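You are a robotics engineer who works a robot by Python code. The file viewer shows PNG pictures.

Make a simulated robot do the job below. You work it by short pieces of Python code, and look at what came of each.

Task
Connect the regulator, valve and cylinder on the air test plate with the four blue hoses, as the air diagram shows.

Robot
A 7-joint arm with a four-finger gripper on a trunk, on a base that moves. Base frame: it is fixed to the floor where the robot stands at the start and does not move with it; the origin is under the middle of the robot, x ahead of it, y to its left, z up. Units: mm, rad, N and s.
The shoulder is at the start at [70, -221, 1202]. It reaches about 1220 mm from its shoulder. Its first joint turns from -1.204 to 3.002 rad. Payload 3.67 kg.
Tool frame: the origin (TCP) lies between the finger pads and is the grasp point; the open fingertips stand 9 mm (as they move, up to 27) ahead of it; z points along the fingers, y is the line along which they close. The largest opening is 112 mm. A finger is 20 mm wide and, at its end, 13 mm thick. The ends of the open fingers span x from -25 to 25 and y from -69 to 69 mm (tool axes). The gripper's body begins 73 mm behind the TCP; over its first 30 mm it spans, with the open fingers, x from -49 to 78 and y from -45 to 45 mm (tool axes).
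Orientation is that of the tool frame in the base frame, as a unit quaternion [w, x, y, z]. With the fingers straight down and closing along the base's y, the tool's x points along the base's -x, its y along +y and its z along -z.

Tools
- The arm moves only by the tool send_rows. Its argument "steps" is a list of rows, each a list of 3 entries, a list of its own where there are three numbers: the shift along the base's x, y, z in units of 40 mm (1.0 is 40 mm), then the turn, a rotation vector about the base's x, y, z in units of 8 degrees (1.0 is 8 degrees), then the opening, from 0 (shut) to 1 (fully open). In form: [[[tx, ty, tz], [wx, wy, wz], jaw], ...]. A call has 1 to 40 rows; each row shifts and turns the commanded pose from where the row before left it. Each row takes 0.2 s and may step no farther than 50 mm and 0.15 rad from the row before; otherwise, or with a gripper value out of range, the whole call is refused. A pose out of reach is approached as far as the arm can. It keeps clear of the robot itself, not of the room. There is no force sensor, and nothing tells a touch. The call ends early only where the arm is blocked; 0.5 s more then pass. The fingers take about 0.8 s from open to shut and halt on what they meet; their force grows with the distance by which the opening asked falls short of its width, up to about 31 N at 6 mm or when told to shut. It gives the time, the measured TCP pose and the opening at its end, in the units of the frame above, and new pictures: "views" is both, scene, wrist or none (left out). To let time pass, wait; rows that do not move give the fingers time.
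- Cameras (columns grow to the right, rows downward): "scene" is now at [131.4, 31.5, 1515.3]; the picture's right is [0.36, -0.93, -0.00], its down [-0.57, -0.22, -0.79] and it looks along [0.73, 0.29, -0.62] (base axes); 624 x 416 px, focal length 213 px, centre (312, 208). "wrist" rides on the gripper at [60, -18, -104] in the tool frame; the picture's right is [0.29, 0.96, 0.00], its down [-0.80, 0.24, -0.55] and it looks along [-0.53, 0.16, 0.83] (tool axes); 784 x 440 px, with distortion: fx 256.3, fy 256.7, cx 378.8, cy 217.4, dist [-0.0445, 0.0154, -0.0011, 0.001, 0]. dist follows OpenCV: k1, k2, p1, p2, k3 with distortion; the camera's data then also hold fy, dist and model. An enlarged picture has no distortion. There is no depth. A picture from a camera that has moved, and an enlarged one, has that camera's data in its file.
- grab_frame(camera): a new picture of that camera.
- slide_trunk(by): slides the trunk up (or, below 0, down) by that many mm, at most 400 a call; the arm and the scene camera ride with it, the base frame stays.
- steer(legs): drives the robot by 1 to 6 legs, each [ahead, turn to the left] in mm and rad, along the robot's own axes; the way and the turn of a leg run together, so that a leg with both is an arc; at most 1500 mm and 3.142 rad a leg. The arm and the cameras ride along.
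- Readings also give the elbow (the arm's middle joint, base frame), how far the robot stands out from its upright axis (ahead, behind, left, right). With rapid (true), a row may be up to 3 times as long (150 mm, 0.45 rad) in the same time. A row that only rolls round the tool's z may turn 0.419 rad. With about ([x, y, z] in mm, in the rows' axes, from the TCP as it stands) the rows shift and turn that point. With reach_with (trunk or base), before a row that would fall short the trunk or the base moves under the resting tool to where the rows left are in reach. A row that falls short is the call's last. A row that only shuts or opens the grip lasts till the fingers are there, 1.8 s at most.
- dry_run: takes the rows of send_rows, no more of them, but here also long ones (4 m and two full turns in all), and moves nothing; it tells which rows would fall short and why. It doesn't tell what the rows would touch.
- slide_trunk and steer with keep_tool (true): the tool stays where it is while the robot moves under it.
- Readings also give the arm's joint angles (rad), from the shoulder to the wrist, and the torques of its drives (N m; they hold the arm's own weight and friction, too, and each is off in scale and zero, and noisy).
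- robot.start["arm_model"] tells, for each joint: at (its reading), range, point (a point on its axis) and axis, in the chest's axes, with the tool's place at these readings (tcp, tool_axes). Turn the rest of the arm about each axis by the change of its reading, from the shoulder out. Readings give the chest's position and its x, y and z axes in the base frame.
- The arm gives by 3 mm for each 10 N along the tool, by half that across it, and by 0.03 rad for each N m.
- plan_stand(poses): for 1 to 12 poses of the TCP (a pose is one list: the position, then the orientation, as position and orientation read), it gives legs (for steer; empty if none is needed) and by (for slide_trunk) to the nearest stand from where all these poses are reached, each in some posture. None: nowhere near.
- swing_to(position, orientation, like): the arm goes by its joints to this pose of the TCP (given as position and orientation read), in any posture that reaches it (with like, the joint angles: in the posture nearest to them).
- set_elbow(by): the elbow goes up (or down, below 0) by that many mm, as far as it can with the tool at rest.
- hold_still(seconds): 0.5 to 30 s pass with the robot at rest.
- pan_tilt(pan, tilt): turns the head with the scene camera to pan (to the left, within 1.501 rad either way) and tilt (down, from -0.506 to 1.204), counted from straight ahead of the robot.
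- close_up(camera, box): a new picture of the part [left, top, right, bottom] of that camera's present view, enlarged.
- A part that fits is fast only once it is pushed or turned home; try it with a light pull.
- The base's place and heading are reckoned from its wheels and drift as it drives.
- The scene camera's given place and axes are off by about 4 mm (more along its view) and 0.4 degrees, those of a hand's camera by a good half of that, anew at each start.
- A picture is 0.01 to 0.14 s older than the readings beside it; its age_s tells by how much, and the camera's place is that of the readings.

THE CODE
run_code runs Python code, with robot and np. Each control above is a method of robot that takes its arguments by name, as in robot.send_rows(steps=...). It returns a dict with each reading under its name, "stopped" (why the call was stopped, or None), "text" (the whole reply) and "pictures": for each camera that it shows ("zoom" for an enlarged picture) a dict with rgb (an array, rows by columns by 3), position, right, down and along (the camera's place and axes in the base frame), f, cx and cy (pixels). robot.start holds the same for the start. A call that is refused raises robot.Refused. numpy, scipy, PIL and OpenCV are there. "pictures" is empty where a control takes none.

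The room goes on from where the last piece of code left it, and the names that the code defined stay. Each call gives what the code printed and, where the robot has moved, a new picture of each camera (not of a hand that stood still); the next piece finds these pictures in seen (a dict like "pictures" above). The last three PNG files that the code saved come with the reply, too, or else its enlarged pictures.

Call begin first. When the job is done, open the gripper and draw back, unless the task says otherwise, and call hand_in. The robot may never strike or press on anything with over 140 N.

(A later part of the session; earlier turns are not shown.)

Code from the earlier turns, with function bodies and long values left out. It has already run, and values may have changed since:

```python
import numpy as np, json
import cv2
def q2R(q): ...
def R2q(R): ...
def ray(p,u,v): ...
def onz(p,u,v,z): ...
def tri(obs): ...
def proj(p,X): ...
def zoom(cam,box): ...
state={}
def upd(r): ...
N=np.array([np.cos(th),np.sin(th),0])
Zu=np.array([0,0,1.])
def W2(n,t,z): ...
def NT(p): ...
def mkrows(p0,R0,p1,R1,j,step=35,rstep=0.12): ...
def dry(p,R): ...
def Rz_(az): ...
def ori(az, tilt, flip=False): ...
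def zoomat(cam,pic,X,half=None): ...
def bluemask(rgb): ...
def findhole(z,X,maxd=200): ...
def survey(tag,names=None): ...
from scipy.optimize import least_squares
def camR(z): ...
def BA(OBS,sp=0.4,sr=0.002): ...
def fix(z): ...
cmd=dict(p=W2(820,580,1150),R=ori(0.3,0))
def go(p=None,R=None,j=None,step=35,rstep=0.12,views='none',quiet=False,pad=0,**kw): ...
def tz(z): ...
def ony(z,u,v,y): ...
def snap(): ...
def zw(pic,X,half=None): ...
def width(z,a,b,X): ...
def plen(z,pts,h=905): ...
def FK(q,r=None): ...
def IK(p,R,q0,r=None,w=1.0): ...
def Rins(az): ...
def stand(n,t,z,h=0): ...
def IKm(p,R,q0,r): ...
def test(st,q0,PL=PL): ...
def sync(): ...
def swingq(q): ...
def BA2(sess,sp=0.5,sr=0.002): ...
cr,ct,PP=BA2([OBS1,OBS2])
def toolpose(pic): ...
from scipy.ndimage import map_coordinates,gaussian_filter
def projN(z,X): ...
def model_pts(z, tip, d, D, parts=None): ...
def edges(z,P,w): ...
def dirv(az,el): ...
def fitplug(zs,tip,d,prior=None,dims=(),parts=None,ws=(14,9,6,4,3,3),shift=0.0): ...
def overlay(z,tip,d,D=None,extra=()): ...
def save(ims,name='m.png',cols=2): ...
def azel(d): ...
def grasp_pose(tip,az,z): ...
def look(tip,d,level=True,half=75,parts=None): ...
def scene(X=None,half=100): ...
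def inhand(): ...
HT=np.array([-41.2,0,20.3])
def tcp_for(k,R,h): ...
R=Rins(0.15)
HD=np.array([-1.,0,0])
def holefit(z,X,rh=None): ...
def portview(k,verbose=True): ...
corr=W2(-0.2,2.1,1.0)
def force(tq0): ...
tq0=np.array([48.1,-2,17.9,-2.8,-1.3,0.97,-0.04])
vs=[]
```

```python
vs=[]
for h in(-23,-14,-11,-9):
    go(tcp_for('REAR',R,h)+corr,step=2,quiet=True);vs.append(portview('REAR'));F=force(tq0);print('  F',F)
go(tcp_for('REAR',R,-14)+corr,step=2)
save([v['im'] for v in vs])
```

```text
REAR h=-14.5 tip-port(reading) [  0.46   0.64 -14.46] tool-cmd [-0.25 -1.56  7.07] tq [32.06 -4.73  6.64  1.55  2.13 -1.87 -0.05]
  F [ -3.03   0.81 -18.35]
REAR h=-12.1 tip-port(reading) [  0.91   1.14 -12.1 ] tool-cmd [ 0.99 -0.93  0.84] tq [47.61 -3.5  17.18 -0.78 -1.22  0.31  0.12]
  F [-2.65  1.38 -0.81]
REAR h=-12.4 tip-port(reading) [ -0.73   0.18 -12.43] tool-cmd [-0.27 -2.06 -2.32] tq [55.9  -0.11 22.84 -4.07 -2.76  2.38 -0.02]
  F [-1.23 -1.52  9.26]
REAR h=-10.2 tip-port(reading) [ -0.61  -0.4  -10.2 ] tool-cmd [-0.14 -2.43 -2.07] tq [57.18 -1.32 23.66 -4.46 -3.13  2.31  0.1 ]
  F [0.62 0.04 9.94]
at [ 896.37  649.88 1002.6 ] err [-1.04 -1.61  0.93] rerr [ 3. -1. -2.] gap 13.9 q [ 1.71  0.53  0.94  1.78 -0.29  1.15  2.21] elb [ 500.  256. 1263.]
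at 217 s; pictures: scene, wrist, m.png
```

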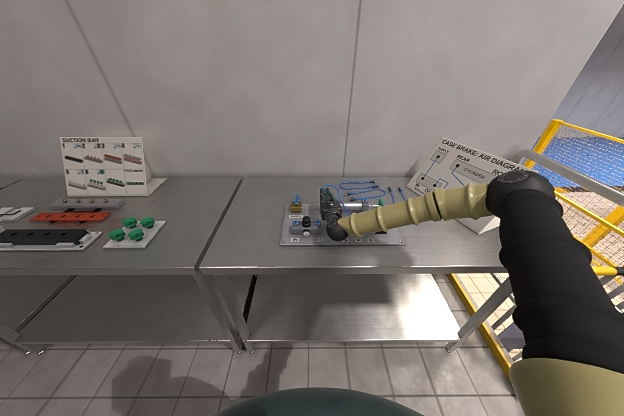

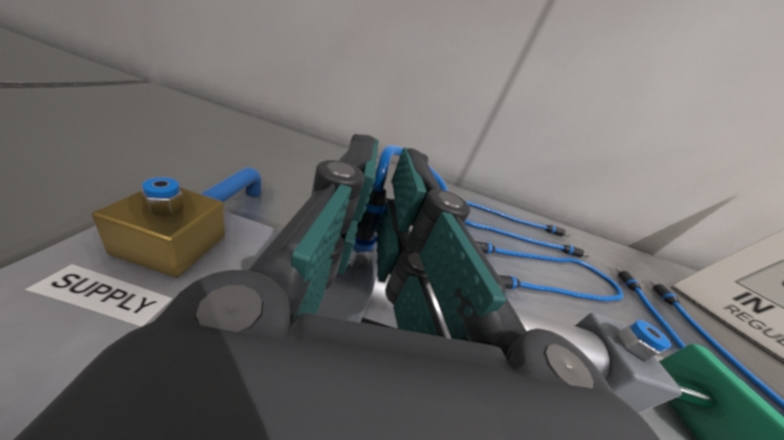

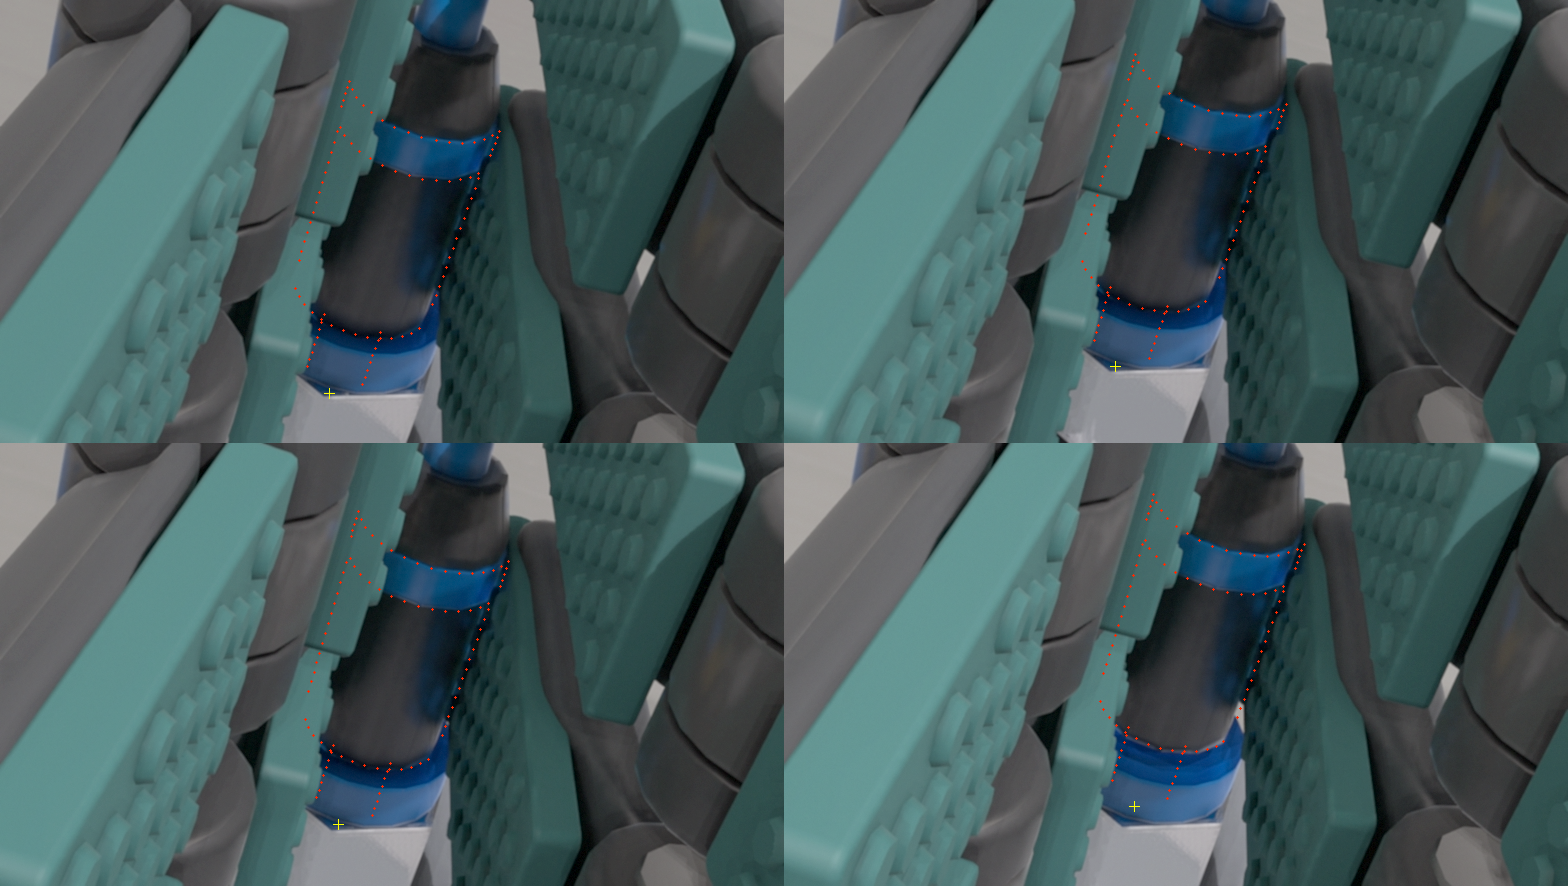

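```python
def fixedzoom():
    upd(robot.hold_still(seconds=0.5));return fix(zoom('wrist',[365-66,240-37,365+66,240+37]))
def supdepth():
    z=fix(zoom('wrist',[160-66,188-37,160+66,188+37]));e=findhole(z,PP['SUP'],150)
    o,d=ray(tz(z),*e[0]);return d
def collar_edge(z):
    # lowest blue pixel along the plug axis' picture -> height of the hand
    zt=tz(z);xs=np.arange(-22,-48,-0.02);P=projN(zt,np.c_[xs,0*xs+1.4,0*xs+HT[2]-9.2])
    a=z['rgb'].astype(float);B=(a[...,2]-a[...,0])/(a[...,2]+a[...,0]+10);b=map_coordinates(B,[P[:,1]-.5,P[:,0]-.5],order=1)
    i=np.where(b>0.18)[0];return xs[i[-1]] if len(i) else np.nan
ims=[]
for h in(-14,-16,-18,-20,-22,-25,-28,-31):
    go(tcp_for('REAR',R,h)+corr,step=2,quiet=True);z=fixedzoom();F=force(tq0);print(h,F,round(collar_edge(z),2),state['p'][2]);ims.append(overlay(tz(z),HT,HD))
    if F[2]<-30:break
save([ims[0],ims[2],ims[4],ims[-1]])
go(tcp_for('REAR',R,-15)+corr,step=2);z=fixedzoom();print(force(tq0),collar_edge(z))
```

```text
-14 [ 1.02 -0.17 -2.32] -34.72 1002.5
-16 [ 0.21  1.21 -6.84] -34.66 1002.4
-18 [-0.24  1.95 -9.25] -34.16 1001.3
-20 [  1.85   1.97 -10.87] -32.84 1000.2
-22 [  1.48   2.18 -12.8 ] -32.8 1000.1
-25 [  0.55   1.86 -19.1 ] -32.64 999.9
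-28 [ -1.7   -0.18 -24.35] -32.56 1000.5
-31 [ -0.47  -0.09 -30.6 ] -32.42 1000.1
at [ 896.57  649.41 1001.2 ] err [-0.84 -2.08  0.53] rerr [ 5. -6. -0.] gap 13.9 q [ 1.71  0.53  0.93  1.77 -0.3   1.15  2.23] elb [ 501.  257. 1261.]
[-1.62 -3.52 -5.52] -32.819999999999766
at 228 s; pictures: scene, wrist, m.png
```

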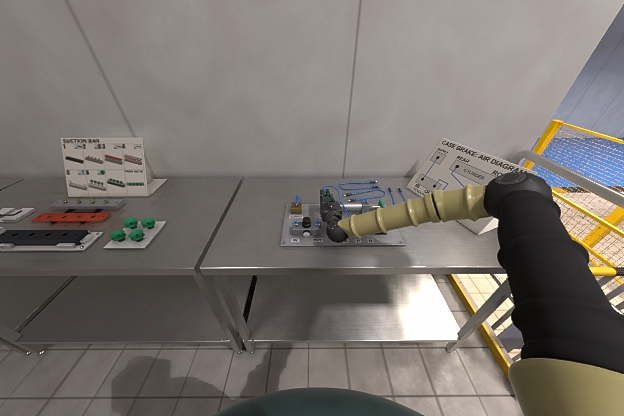

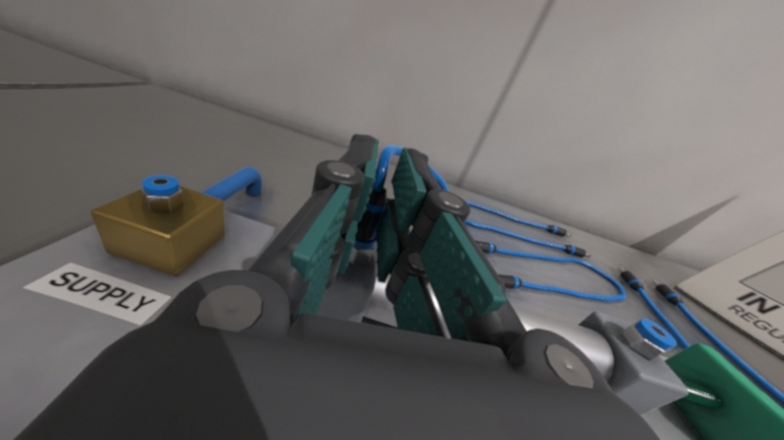

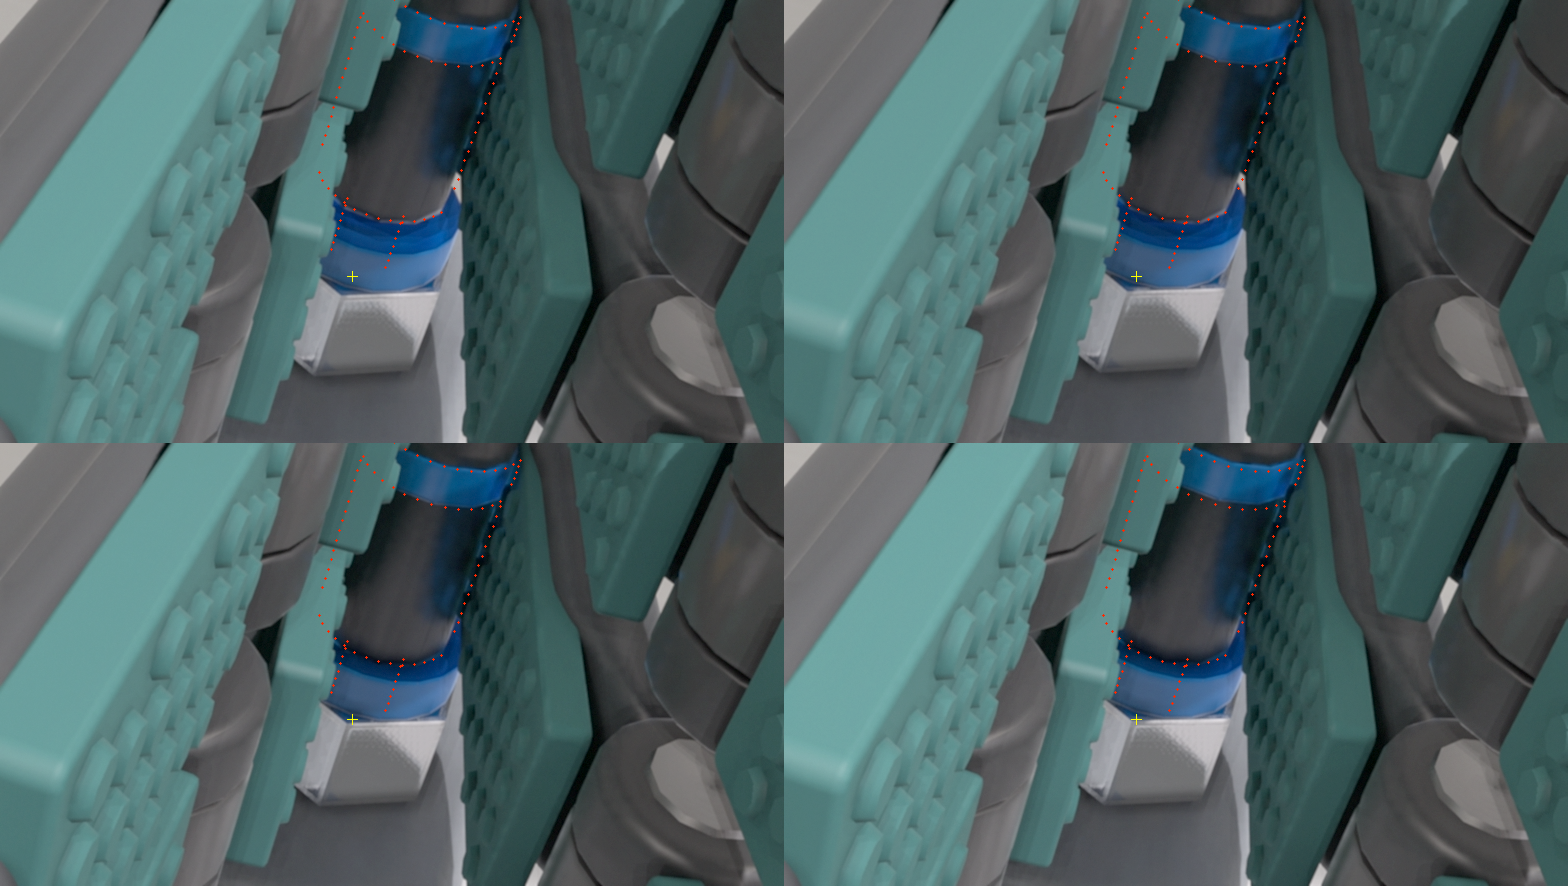

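```python
for h in(-13,-12,-11,-10,-9):
    go(tcp_for('REAR',R,h)+corr,step=2,quiet=True);z=fixedzoom();F=force(tq0);c=collar_edge(z);print(h,F,round(c,2),state['p'][2])
    if c<-33.6:break
for h in(-24,-14.5):
    go(tcp_for('REAR',R,h)+corr,step=1.5,quiet=True);z=fixedzoom();F=force(tq0);c=collar_edge(z);print(h,F,round(c,2),state['p'][2])
save([z['rgb']])
```

```text
-13 [-3.37 -2.81  0.48] -32.88 1001.2
-12 [-0.69 -2.13  2.16] -32.9 1001.3
-11 [-1.46 -1.91  3.37] -32.92 1001.3
-10 [-1.95 -2.08  6.79] -33.02 1001.4
-9 [ 0.63 -1.91  9.25] -33.1 1001.4
-24 [  1.66   0.93 -19.24] -32.6 1000.0
-14.5 [-0.75 -4.38 -0.84] -32.82 1000.4
at 237 s; pictures: scene, wrist, m.png
```

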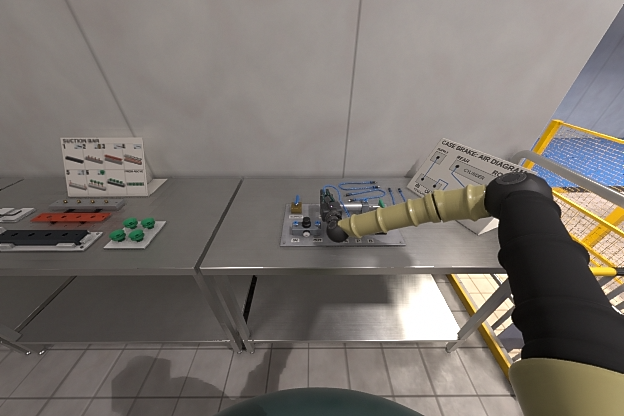

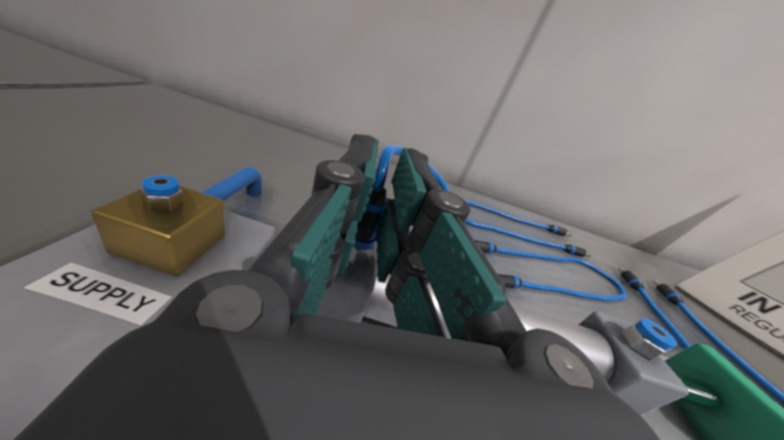

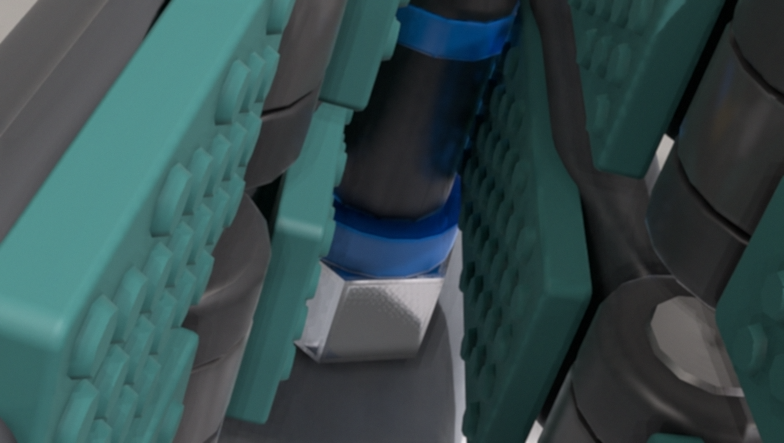

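```python
def release(back=35,up=100):
    go(j=0.22,pad=3,quiet=True);go(cmd['p']-back*cmd['R'][:,2]+4*Zu,step=6,quiet=True)
    pic=snap();z=zoom('wrist',[270,130,470,300]);go(cmd['p']+up*Zu,step=15);return z
z=release()
go(W2(820,540,1130),ori(np.pi,-0.5),j=0.8,step=25,rstep=0.1)
pic=snap();save([z['rgb'],pic['rgb']])
```

```text
at [ 862.59  646.33 1103.8 ] err [-0.22  0.07 -1.37] rerr [-2.  5. -0.] gap 24.4 q [ 1.86  0.6   0.96  1.93 -0.16  1.15  2.12] elb [ 471.  223. 1331.]
at [ 818.56  535.85 1129.1 ] err [-1.44 -4.15 -0.9 ] rerr [ 1.  2. -2.] gap 89.3 q [2.27 0.6  0.8  1.79 1.62 0.9  1.09] elb [ 390.  219. 1489.]
at 246 s; pictures: scene, wrist, m.png
```

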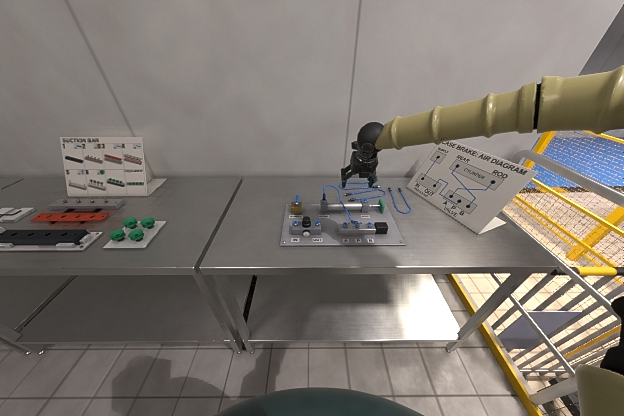

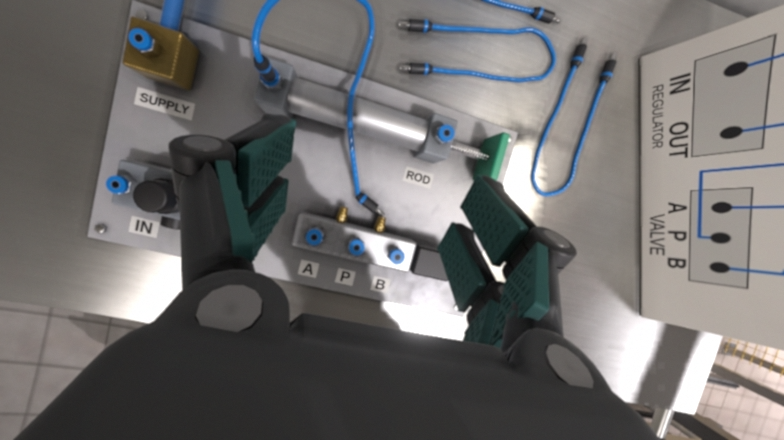

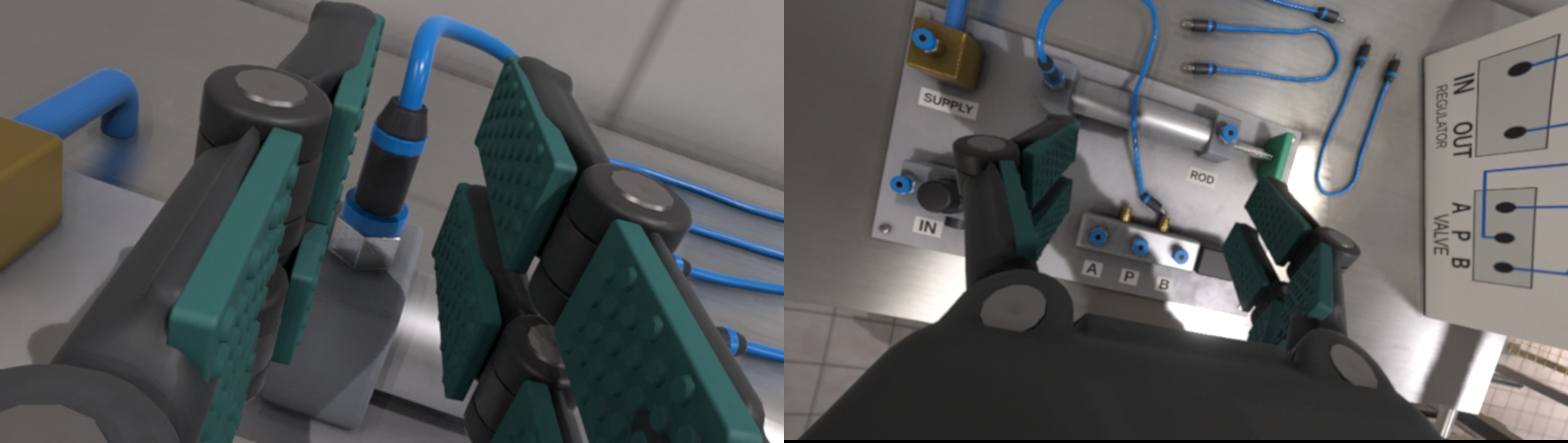

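```python
Xg=onz(fix(pic),370,204,915);print(NT(Xg));Hs=[zw(pic,Xg,66)]
for p_,R_ in [(W2(815,500,1020),ori(-2.2,0)),(W2(815,520,1020),ori(-2.9,0))]:
    go(p_,R_,j=0.8);pic=snap();Hs.append(zw(pic,Xg,90))
save([z['rgb'] for z in Hs])
```

```text
[818.4  516.01 915.  ]
at [ 814.56  496.62 1017.5 ] err [-0.44 -3.38 -2.5 ] rerr [-1.  2.  8.] gap 89.3 q [ 2.01  0.6   0.92  1.52  1.97  1.23 -0.23] elb [ 448.  220. 1390.]
at [ 816.32  517.62 1018.6 ] err [ 1.32 -2.38 -1.4 ] rerr [1. 4. 1.] gap 89.3 q [2.05 0.54 0.84 1.51 2.05 1.18 0.47] elb [ 458.  245. 1413.]
at 251 s; pictures: scene, wrist, m.png
```

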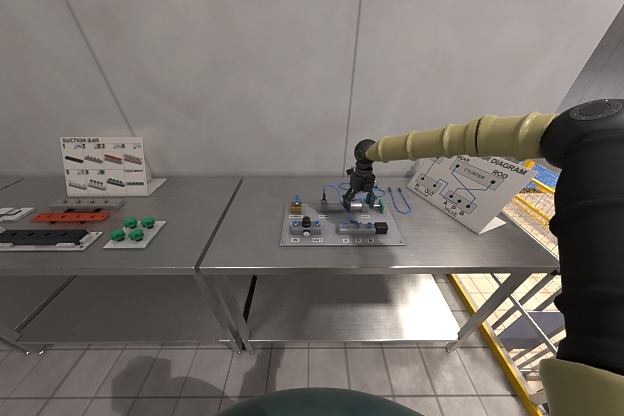

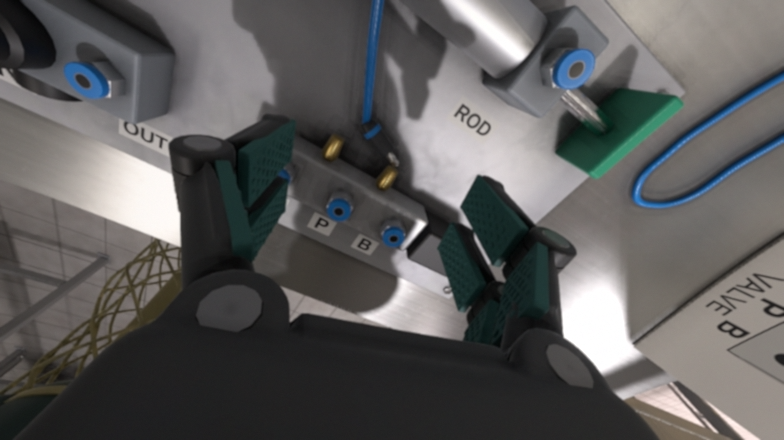

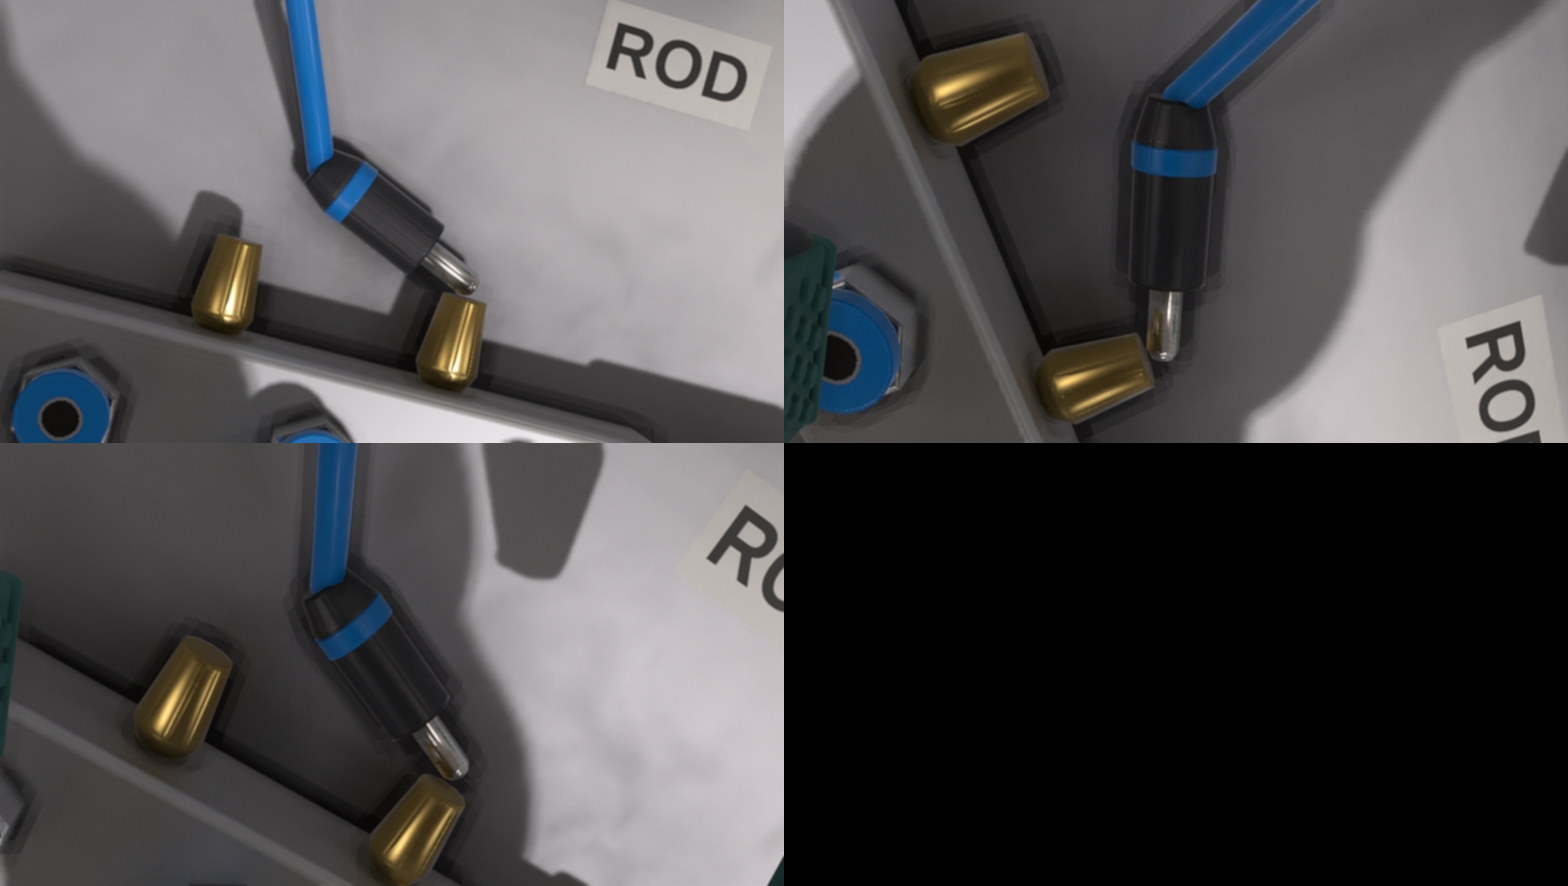

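```python
def fit2(zs,tips,rings):
    t_,r1=tri([(z,*u) for z,u in zip(zs,tips)]);g_,r2=tri([(z,*u) for z,u in zip(zs,rings)]);d=(t_-g_)/np.linalg.norm(t_-g_);print(r1,r2)
    tip,d,_,sh=fitplug(zs,g_+34.2*d,d,shift=0.7,ws=(10,7,5,4,3,3));print('tip',NT(tip),np.round(azel(d),3),'ring z',(tip-34*d)[2]);save([overlay(z,tip+s_,d) for z,s_ in zip(zs,sh)]);return tip,d
tip,d=fit2(Hs,[(473,287),(379,355),(461,330)],[(352,192),(390,157),(354,182)])
s1,_=tri([(Hs[0],239,243),(Hs[1],252,65),(Hs[2],207,210)]);s2,_=tri([(Hs[0],464,301),(Hs[1],361,361),(Hs[2],441,349)])
p,R=grasp_pose(tip,azel(d)[0],935)
for s_ in(s1,s2,s1-15*N,s2-15*N):print(NT(s_),R.T@(s_-p))
```

```text
[0.2, 0.62, 0.73] [0.32, 0.5, 0.28]
tip [808.58 495.6  917.39] [-1.99 -0.02] ring z 918.197512831759
[806.26 547.4  924.65] [  5.49 -22.97  10.35]
[806.04 498.08 926.34] [-39.75  -3.32   8.66]
[791.26 547.4  924.65] [ -0.54 -36.7   10.35]
[791.04 498.08 926.34] [-45.78 -17.05   8.66]
at 251 s; pictures: m.png
```

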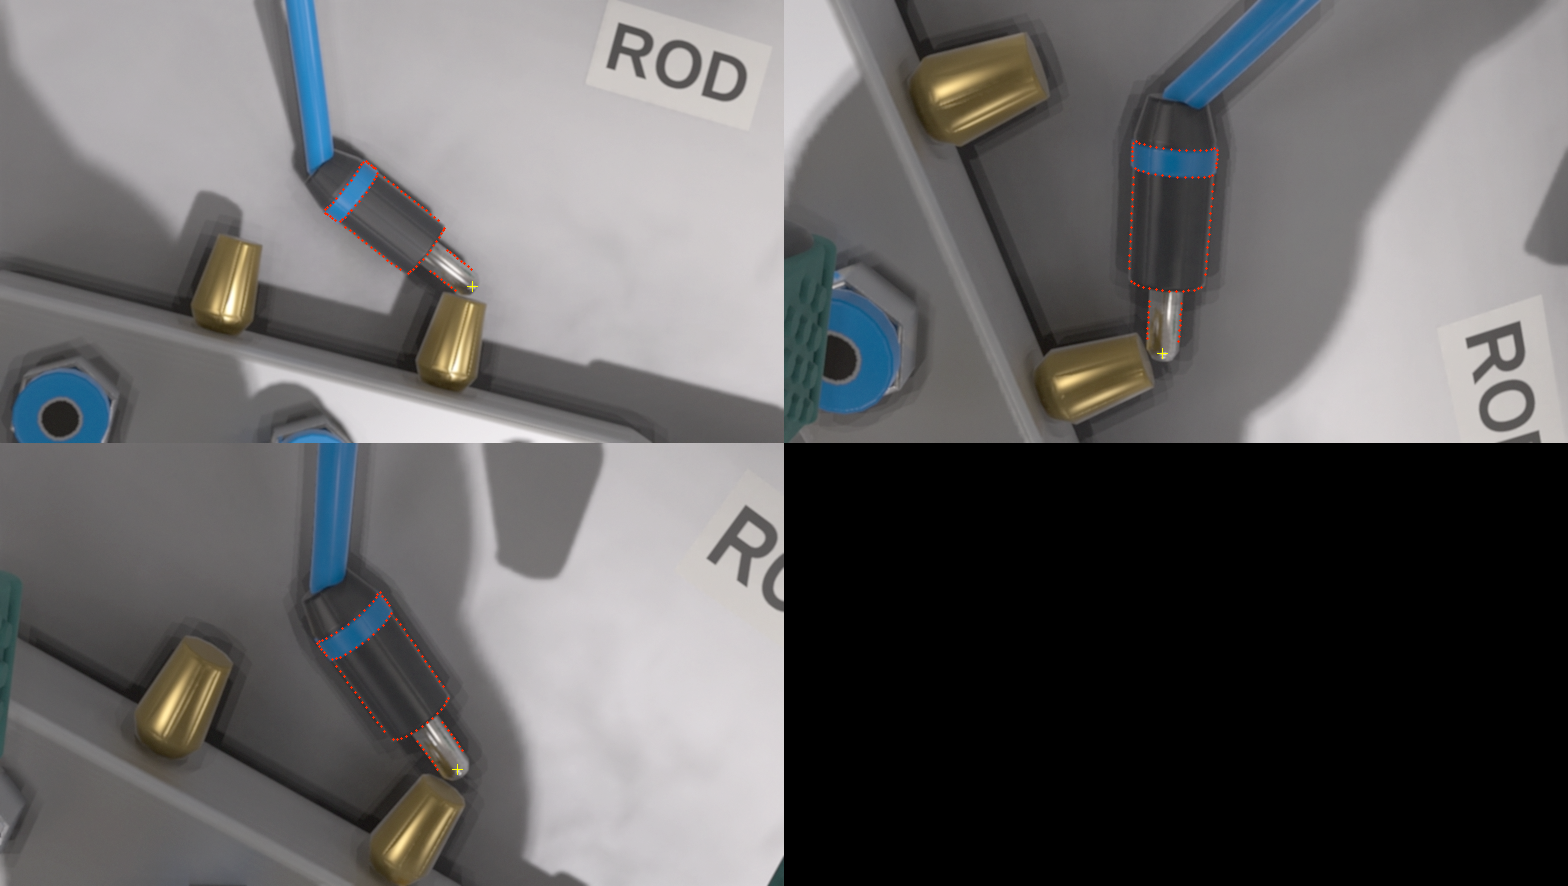

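```python
from scipy.ndimage import distance_transform_edt as edt
def hose3d(z0,uv,others,zr=(900,1100)):
    best=None
    Ds=[]
    for z in others:
        m=bluemask(z['rgb']);Ds.append(edt(m)-edt(1-m))
    for zz in np.arange(*zr,0.5):
        X=onz(z0,*uv,zz);s=0
        for z,D_ in zip(others,Ds):
            u,v=proj(z,X);s+=map_coordinates(D_,[[v-.5],[u-.5]],order=1,cval=-50)[0]
        if best is None or s>best[0]:best=(s,X)
    return best[1],best[0]
for uv in [(318,160),(313,115),(308,75)]:
    X,s=hose3d(Hs[0],uv,Hs[1:2],(910,960));print(NT(X),s)
pic=snap();Zf=fix(zoom('wrist',[200,0,560,200]))
go(W2(850,520,1040),ori(-2.0,0));pic=snap();Zh=zw(pic,W2(860,540,935),150)
save([Zf['rgb'],Zh['rgb']])
```

```text
[827.46 535.03 910.  ] 14.786405318030528
[836.08 539.45 931.  ] 20.476999183045105
[843.74 542.47 931.5 ] 21.17694840427226
at [ 850.93  518.68 1036.8 ] err [ 0.93 -1.32 -3.2 ] rerr [-2.  3.  4.] gap 89.3 q [ 1.97  0.54  0.98  1.39  1.99  1.28 -0.46] elb [ 468.  250. 1386.]
at 254 s; pictures: scene, wrist, m.png
```

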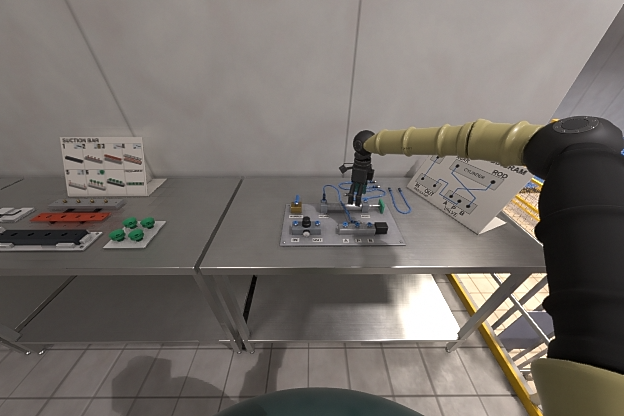

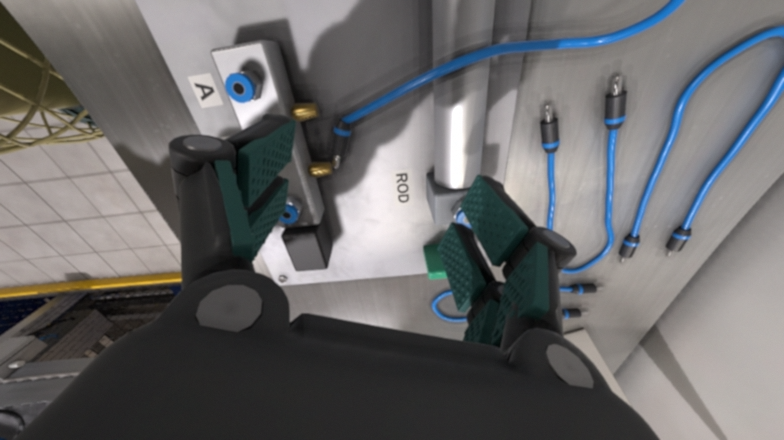

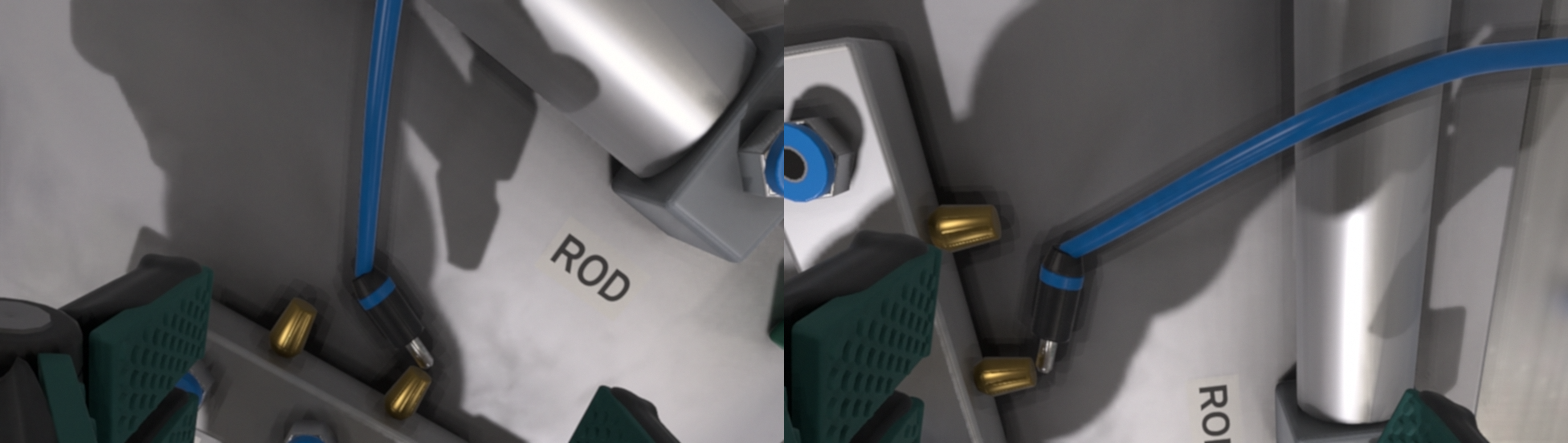

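```python
HP=[hose3d(Zf,uv,[Zh],(910,980))[0] for uv in [(367,250),(371,200),(377,140),(384,70),(390,5)]]
for X in HP:print(NT(X))
dd=HP[0]-HP[-1];azh=azel(dd/np.linalg.norm(dd))[0];print(azh)
c=HP[0]+(HP[-1]-HP[0])*((856-NT(HP[0])[0])/NT(HP[-1]-HP[0])[0]);print(NT(c))
R=ori(azh,0);p=c.copy();p[2]=990
go(p+W2(0,2.5,2),R,j=0.22);p[2]=945;go(p+W2(0,2.5,2),R,step=8)
pic=snap();z=zoom('wrist',[260,110,500,290]);save([z['rgb']])
```

```text
[832.99 536.69 918.  ]
[848.67 543.61 929.  ]
[863.86 550.05 935.  ]
[878.63 556.26 943.  ]
[889.65 560.96 951.5 ]
-2.736854362408086
[856.   546.55 931.61]
at [855.93 546.69 991.7 ] err [-0.07 -2.36 -0.3 ] rerr [-3.  1.  5.] gap 24.7 q [1.96 0.46 0.89 1.37 2.04 1.19 0.28] elb [ 490.  286. 1381.]
at [856.43 548.73 944.2 ] err [ 0.43 -0.32 -2.8 ] rerr [-1.  2.  5.] gap 24.7 q [1.91 0.45 0.87 1.37 2.02 1.13 0.29] elb [ 500.  290. 1359.]
at 258 s; pictures: scene, wrist, m.png
```

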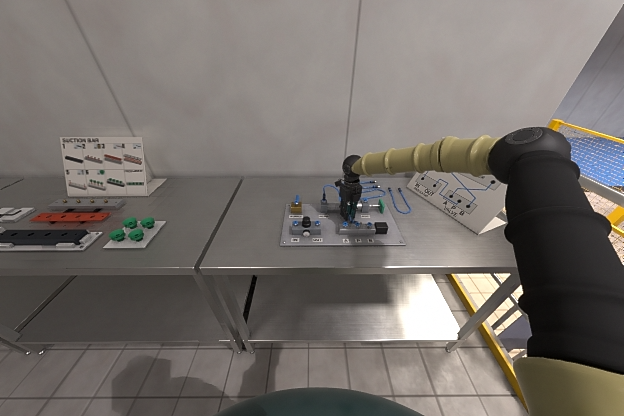

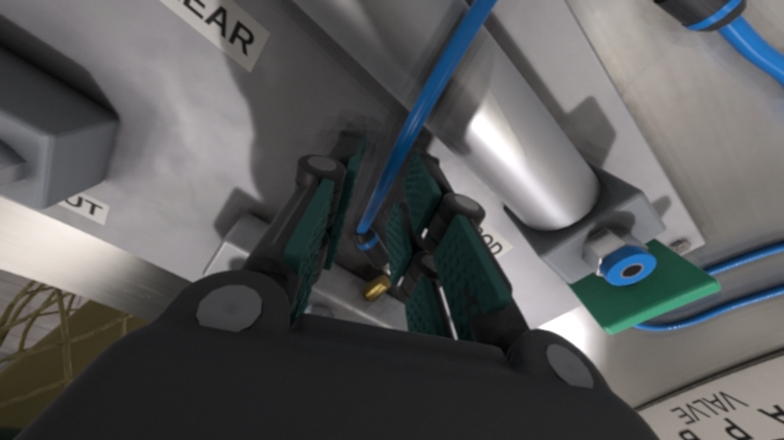

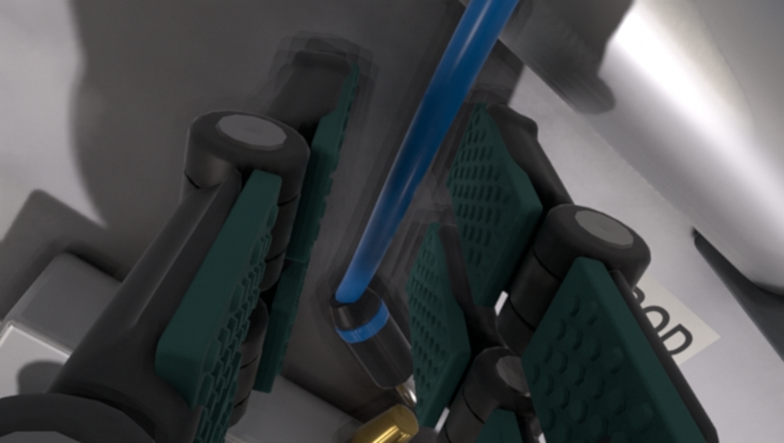

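```python
go(j=0.03,pad=3);go(cmd['p']+W2(3,0,22),step=6)
pic=snap();a=zoom('wrist',[260,110,500,290])
go(W2(850,490,972),ori(-1.75,0),step=8,rstep=0.08)
pic=snap();b=scene(W2(880,530,950),52);save([a['rgb'],b['rgb']])
```

```text
at [855.75 548.08 944.7 ] err [-0.25 -0.97 -2.3 ] rerr [-1.  2.  5.] gap 5.1 q [1.91 0.45 0.87 1.37 2.02 1.14 0.29] elb [ 498.  288. 1356.]
at [859.95 548.03 968.2 ] err [ 0.95 -1.02 -0.8 ] rerr [-1.  2.  5.] gap 5.1 q [1.93 0.45 0.89 1.36 2.03 1.16 0.28] elb [ 495.  292. 1366.]
at [850.45 487.12 970.  ] err [ 0.45 -2.88 -2.  ] rerr [ 0. -3.  7.] gap 5.1 q [ 1.89  0.58  0.97  1.4   1.92  1.22 -0.73] elb [ 470.  232. 1341.]
at 265 s; pictures: scene, wrist, m.png
```

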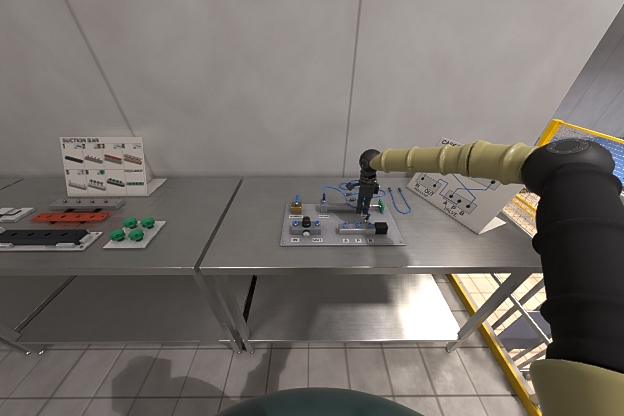

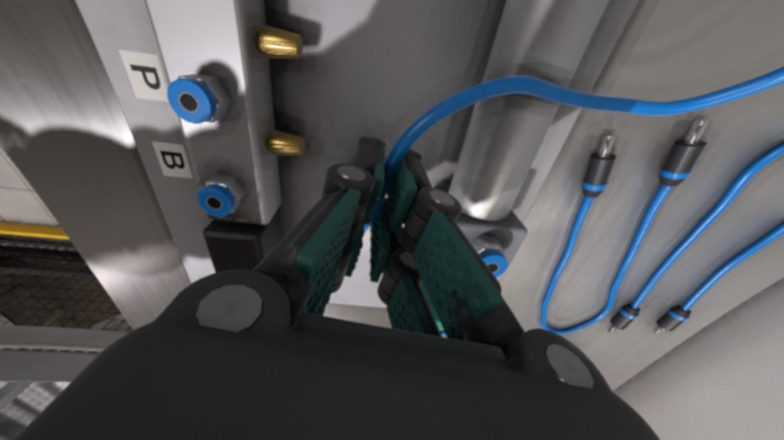

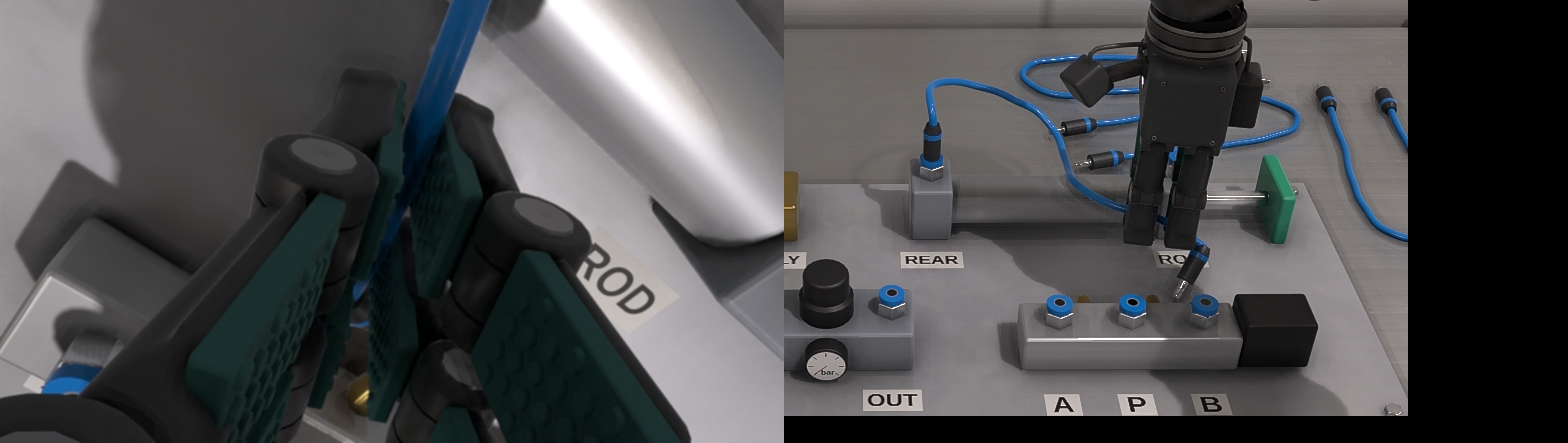

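```python
go(W2(850,490,995),step=8);go(W2(848,430,995),ori(-1.65,0),step=8);robot.hold_still(seconds=2)
go(W2(848,430,976),step=5);a=scene(W2(880,500,950),52)
go(W2(848,470,950),step=5);go(W2(848,495,942),step=5);pic=snap();b=scene(W2(880,500,950),52)
save([a['rgb'],b['rgb']])
```

```text
at [850.46 487.53 992.5 ] err [ 0.46 -2.47 -2.5 ] rerr [ 1. -1.  3.] gap 5.1 q [ 1.92  0.58  0.98  1.4   1.94  1.25 -0.73] elb [ 467.  231. 1353.]
at [849.5 428.3 993.9] err [ 1.5 -1.7 -1.1] rerr [0. 0. 8.] gap 5.1 q [ 1.92  0.66  0.98  1.4   1.92  1.26 -0.9 ] elb [ 447.  196. 1348.]
at [848.08 428.72 974.9 ] err [ 0.08 -1.28 -1.1 ] rerr [-5. -3.  5.] gap 5.1 q [ 1.9   0.65  0.97  1.4   1.91  1.24 -0.89] elb [ 449.  199. 1342.]
at [848.85 467.79 947.7 ] err [ 0.85 -2.21 -2.3 ] rerr [-1. -1.  5.] gap 5.1 q [ 1.87  0.6   0.97  1.4   1.9   1.21 -0.84] elb [ 467.  220. 1329.]
at [848.04 493.77 940.  ] err [ 0.04 -1.23 -2.  ] rerr [-1. -1.  5.] gap 5.1 q [ 1.86  0.57  0.97  1.4   1.9   1.19 -0.81] elb [ 478.  236. 1326.]
at 276 s; pictures: scene, wrist, m.png
```

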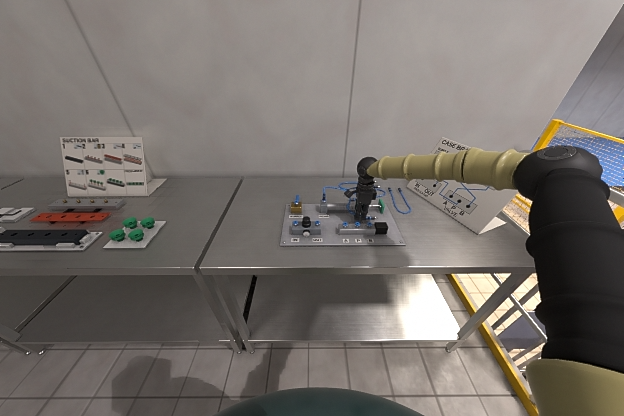

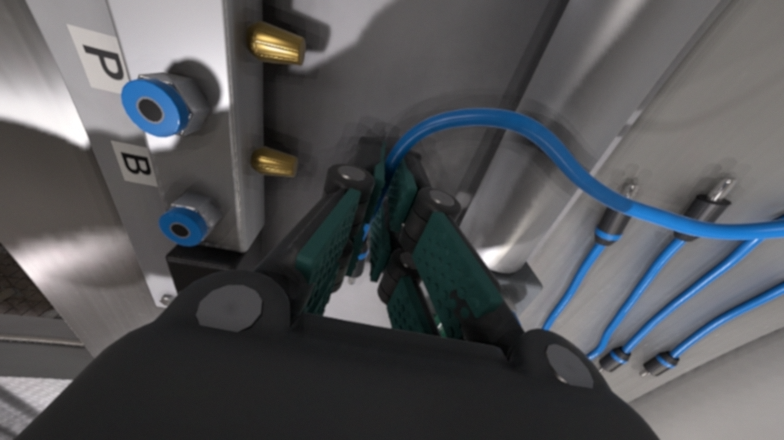

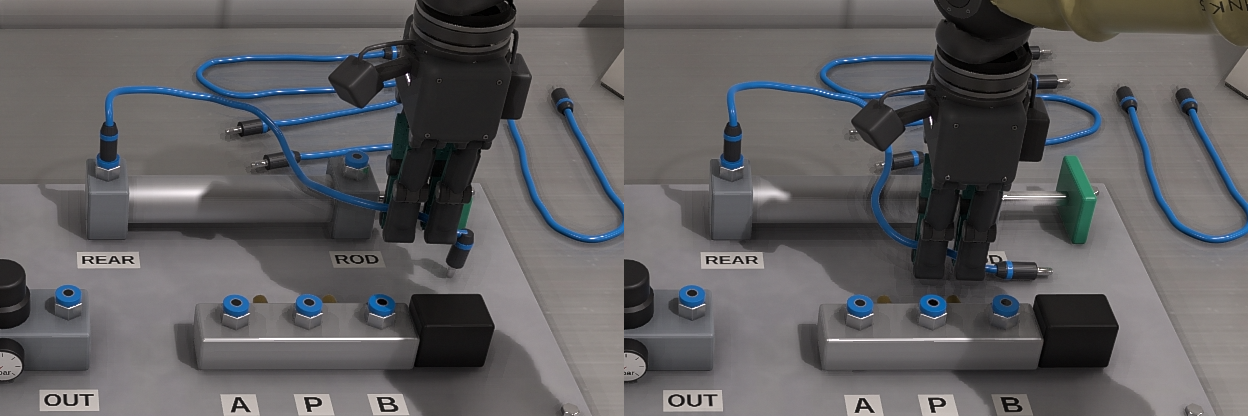

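```python
go(j=0.22,pad=3);go(cmd['p']+45*Zu,step=8);go(W2(848,440,985),j=0.6,step=15)
pic=snap();Xg=W2(846,445,918);Ha=zw(pic,Xg,100);save([Ha['rgb'],scene(W2(880,500,950),52)['rgb']])
```

```text
at [848.36 492.72 940.5 ] err [ 0.36 -2.28 -1.5 ] rerr [-1. -1.  5.] gap 24.5 q [ 1.85  0.57  0.97  1.4   1.9   1.19 -0.81] elb [ 476.  236. 1330.]
at [847.77 493.61 983.7 ] err [-0.23 -1.39 -3.3 ] rerr [ 1. -1.  5.] gap 24.5 q [ 1.9   0.58  0.99  1.41  1.92  1.24 -0.82] elb [ 470.  234. 1349.]
at [848.48 439.12 984.3 ] err [ 0.48 -0.88 -0.7 ] rerr [ 2. -1.  8.] gap 67.0 q [ 1.91  0.65  0.98  1.4   1.92  1.25 -0.89] elb [ 453.  205. 1345.]
at 285 s; pictures: scene, wrist, m.png
```

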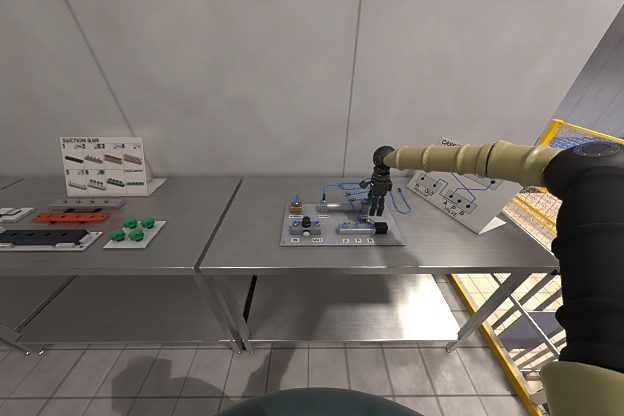

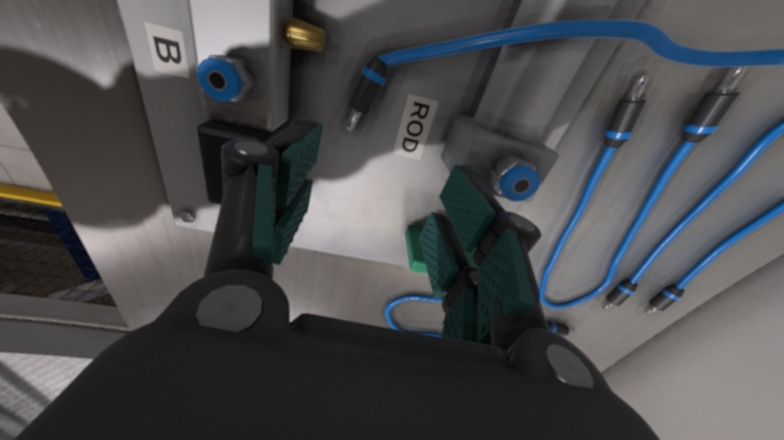

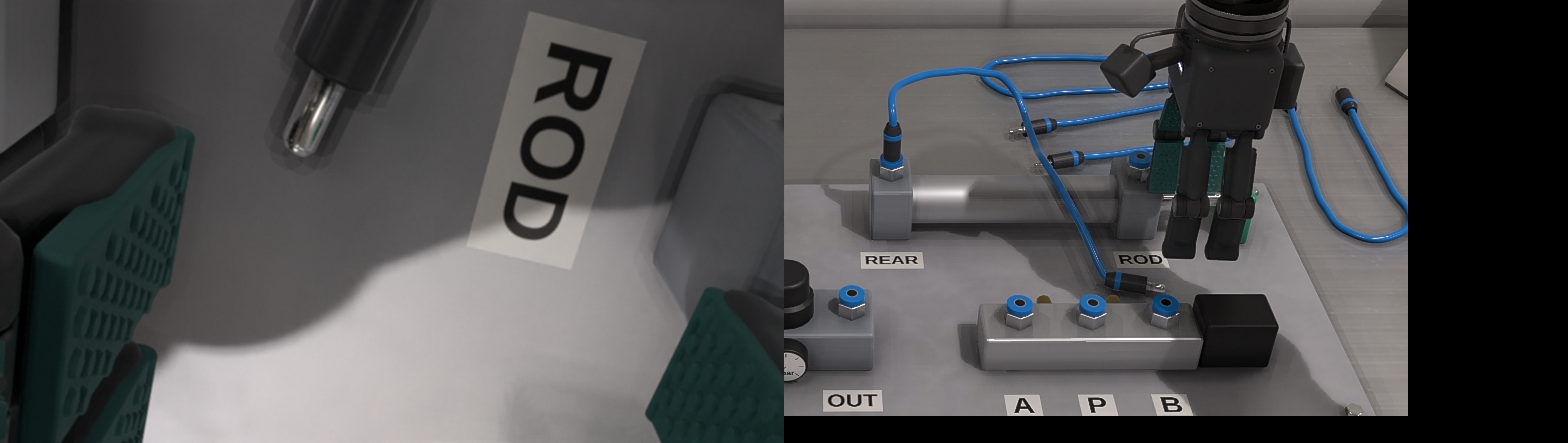

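```python
Xg=onz(fix(pic),368,88,918);Hs=[zw(pic,Xg,110)]
go(W2(830,480,1010),ori(-2.7,0),j=0.8);pic=snap();Hs.append(zw(pic,Xg,110))
save([z['rgb'] for z in Hs])
```

```text
at [ 829.81  479.77 1008.6 ] err [-0.19 -0.23 -1.4 ] rerr [ 1. -2.  4.] gap 89.9 q [2.02 0.58 0.86 1.47 2.01 1.19 0.21] elb [ 454.  226. 1395.]
at 288 s; pictures: scene, wrist, m.png
```

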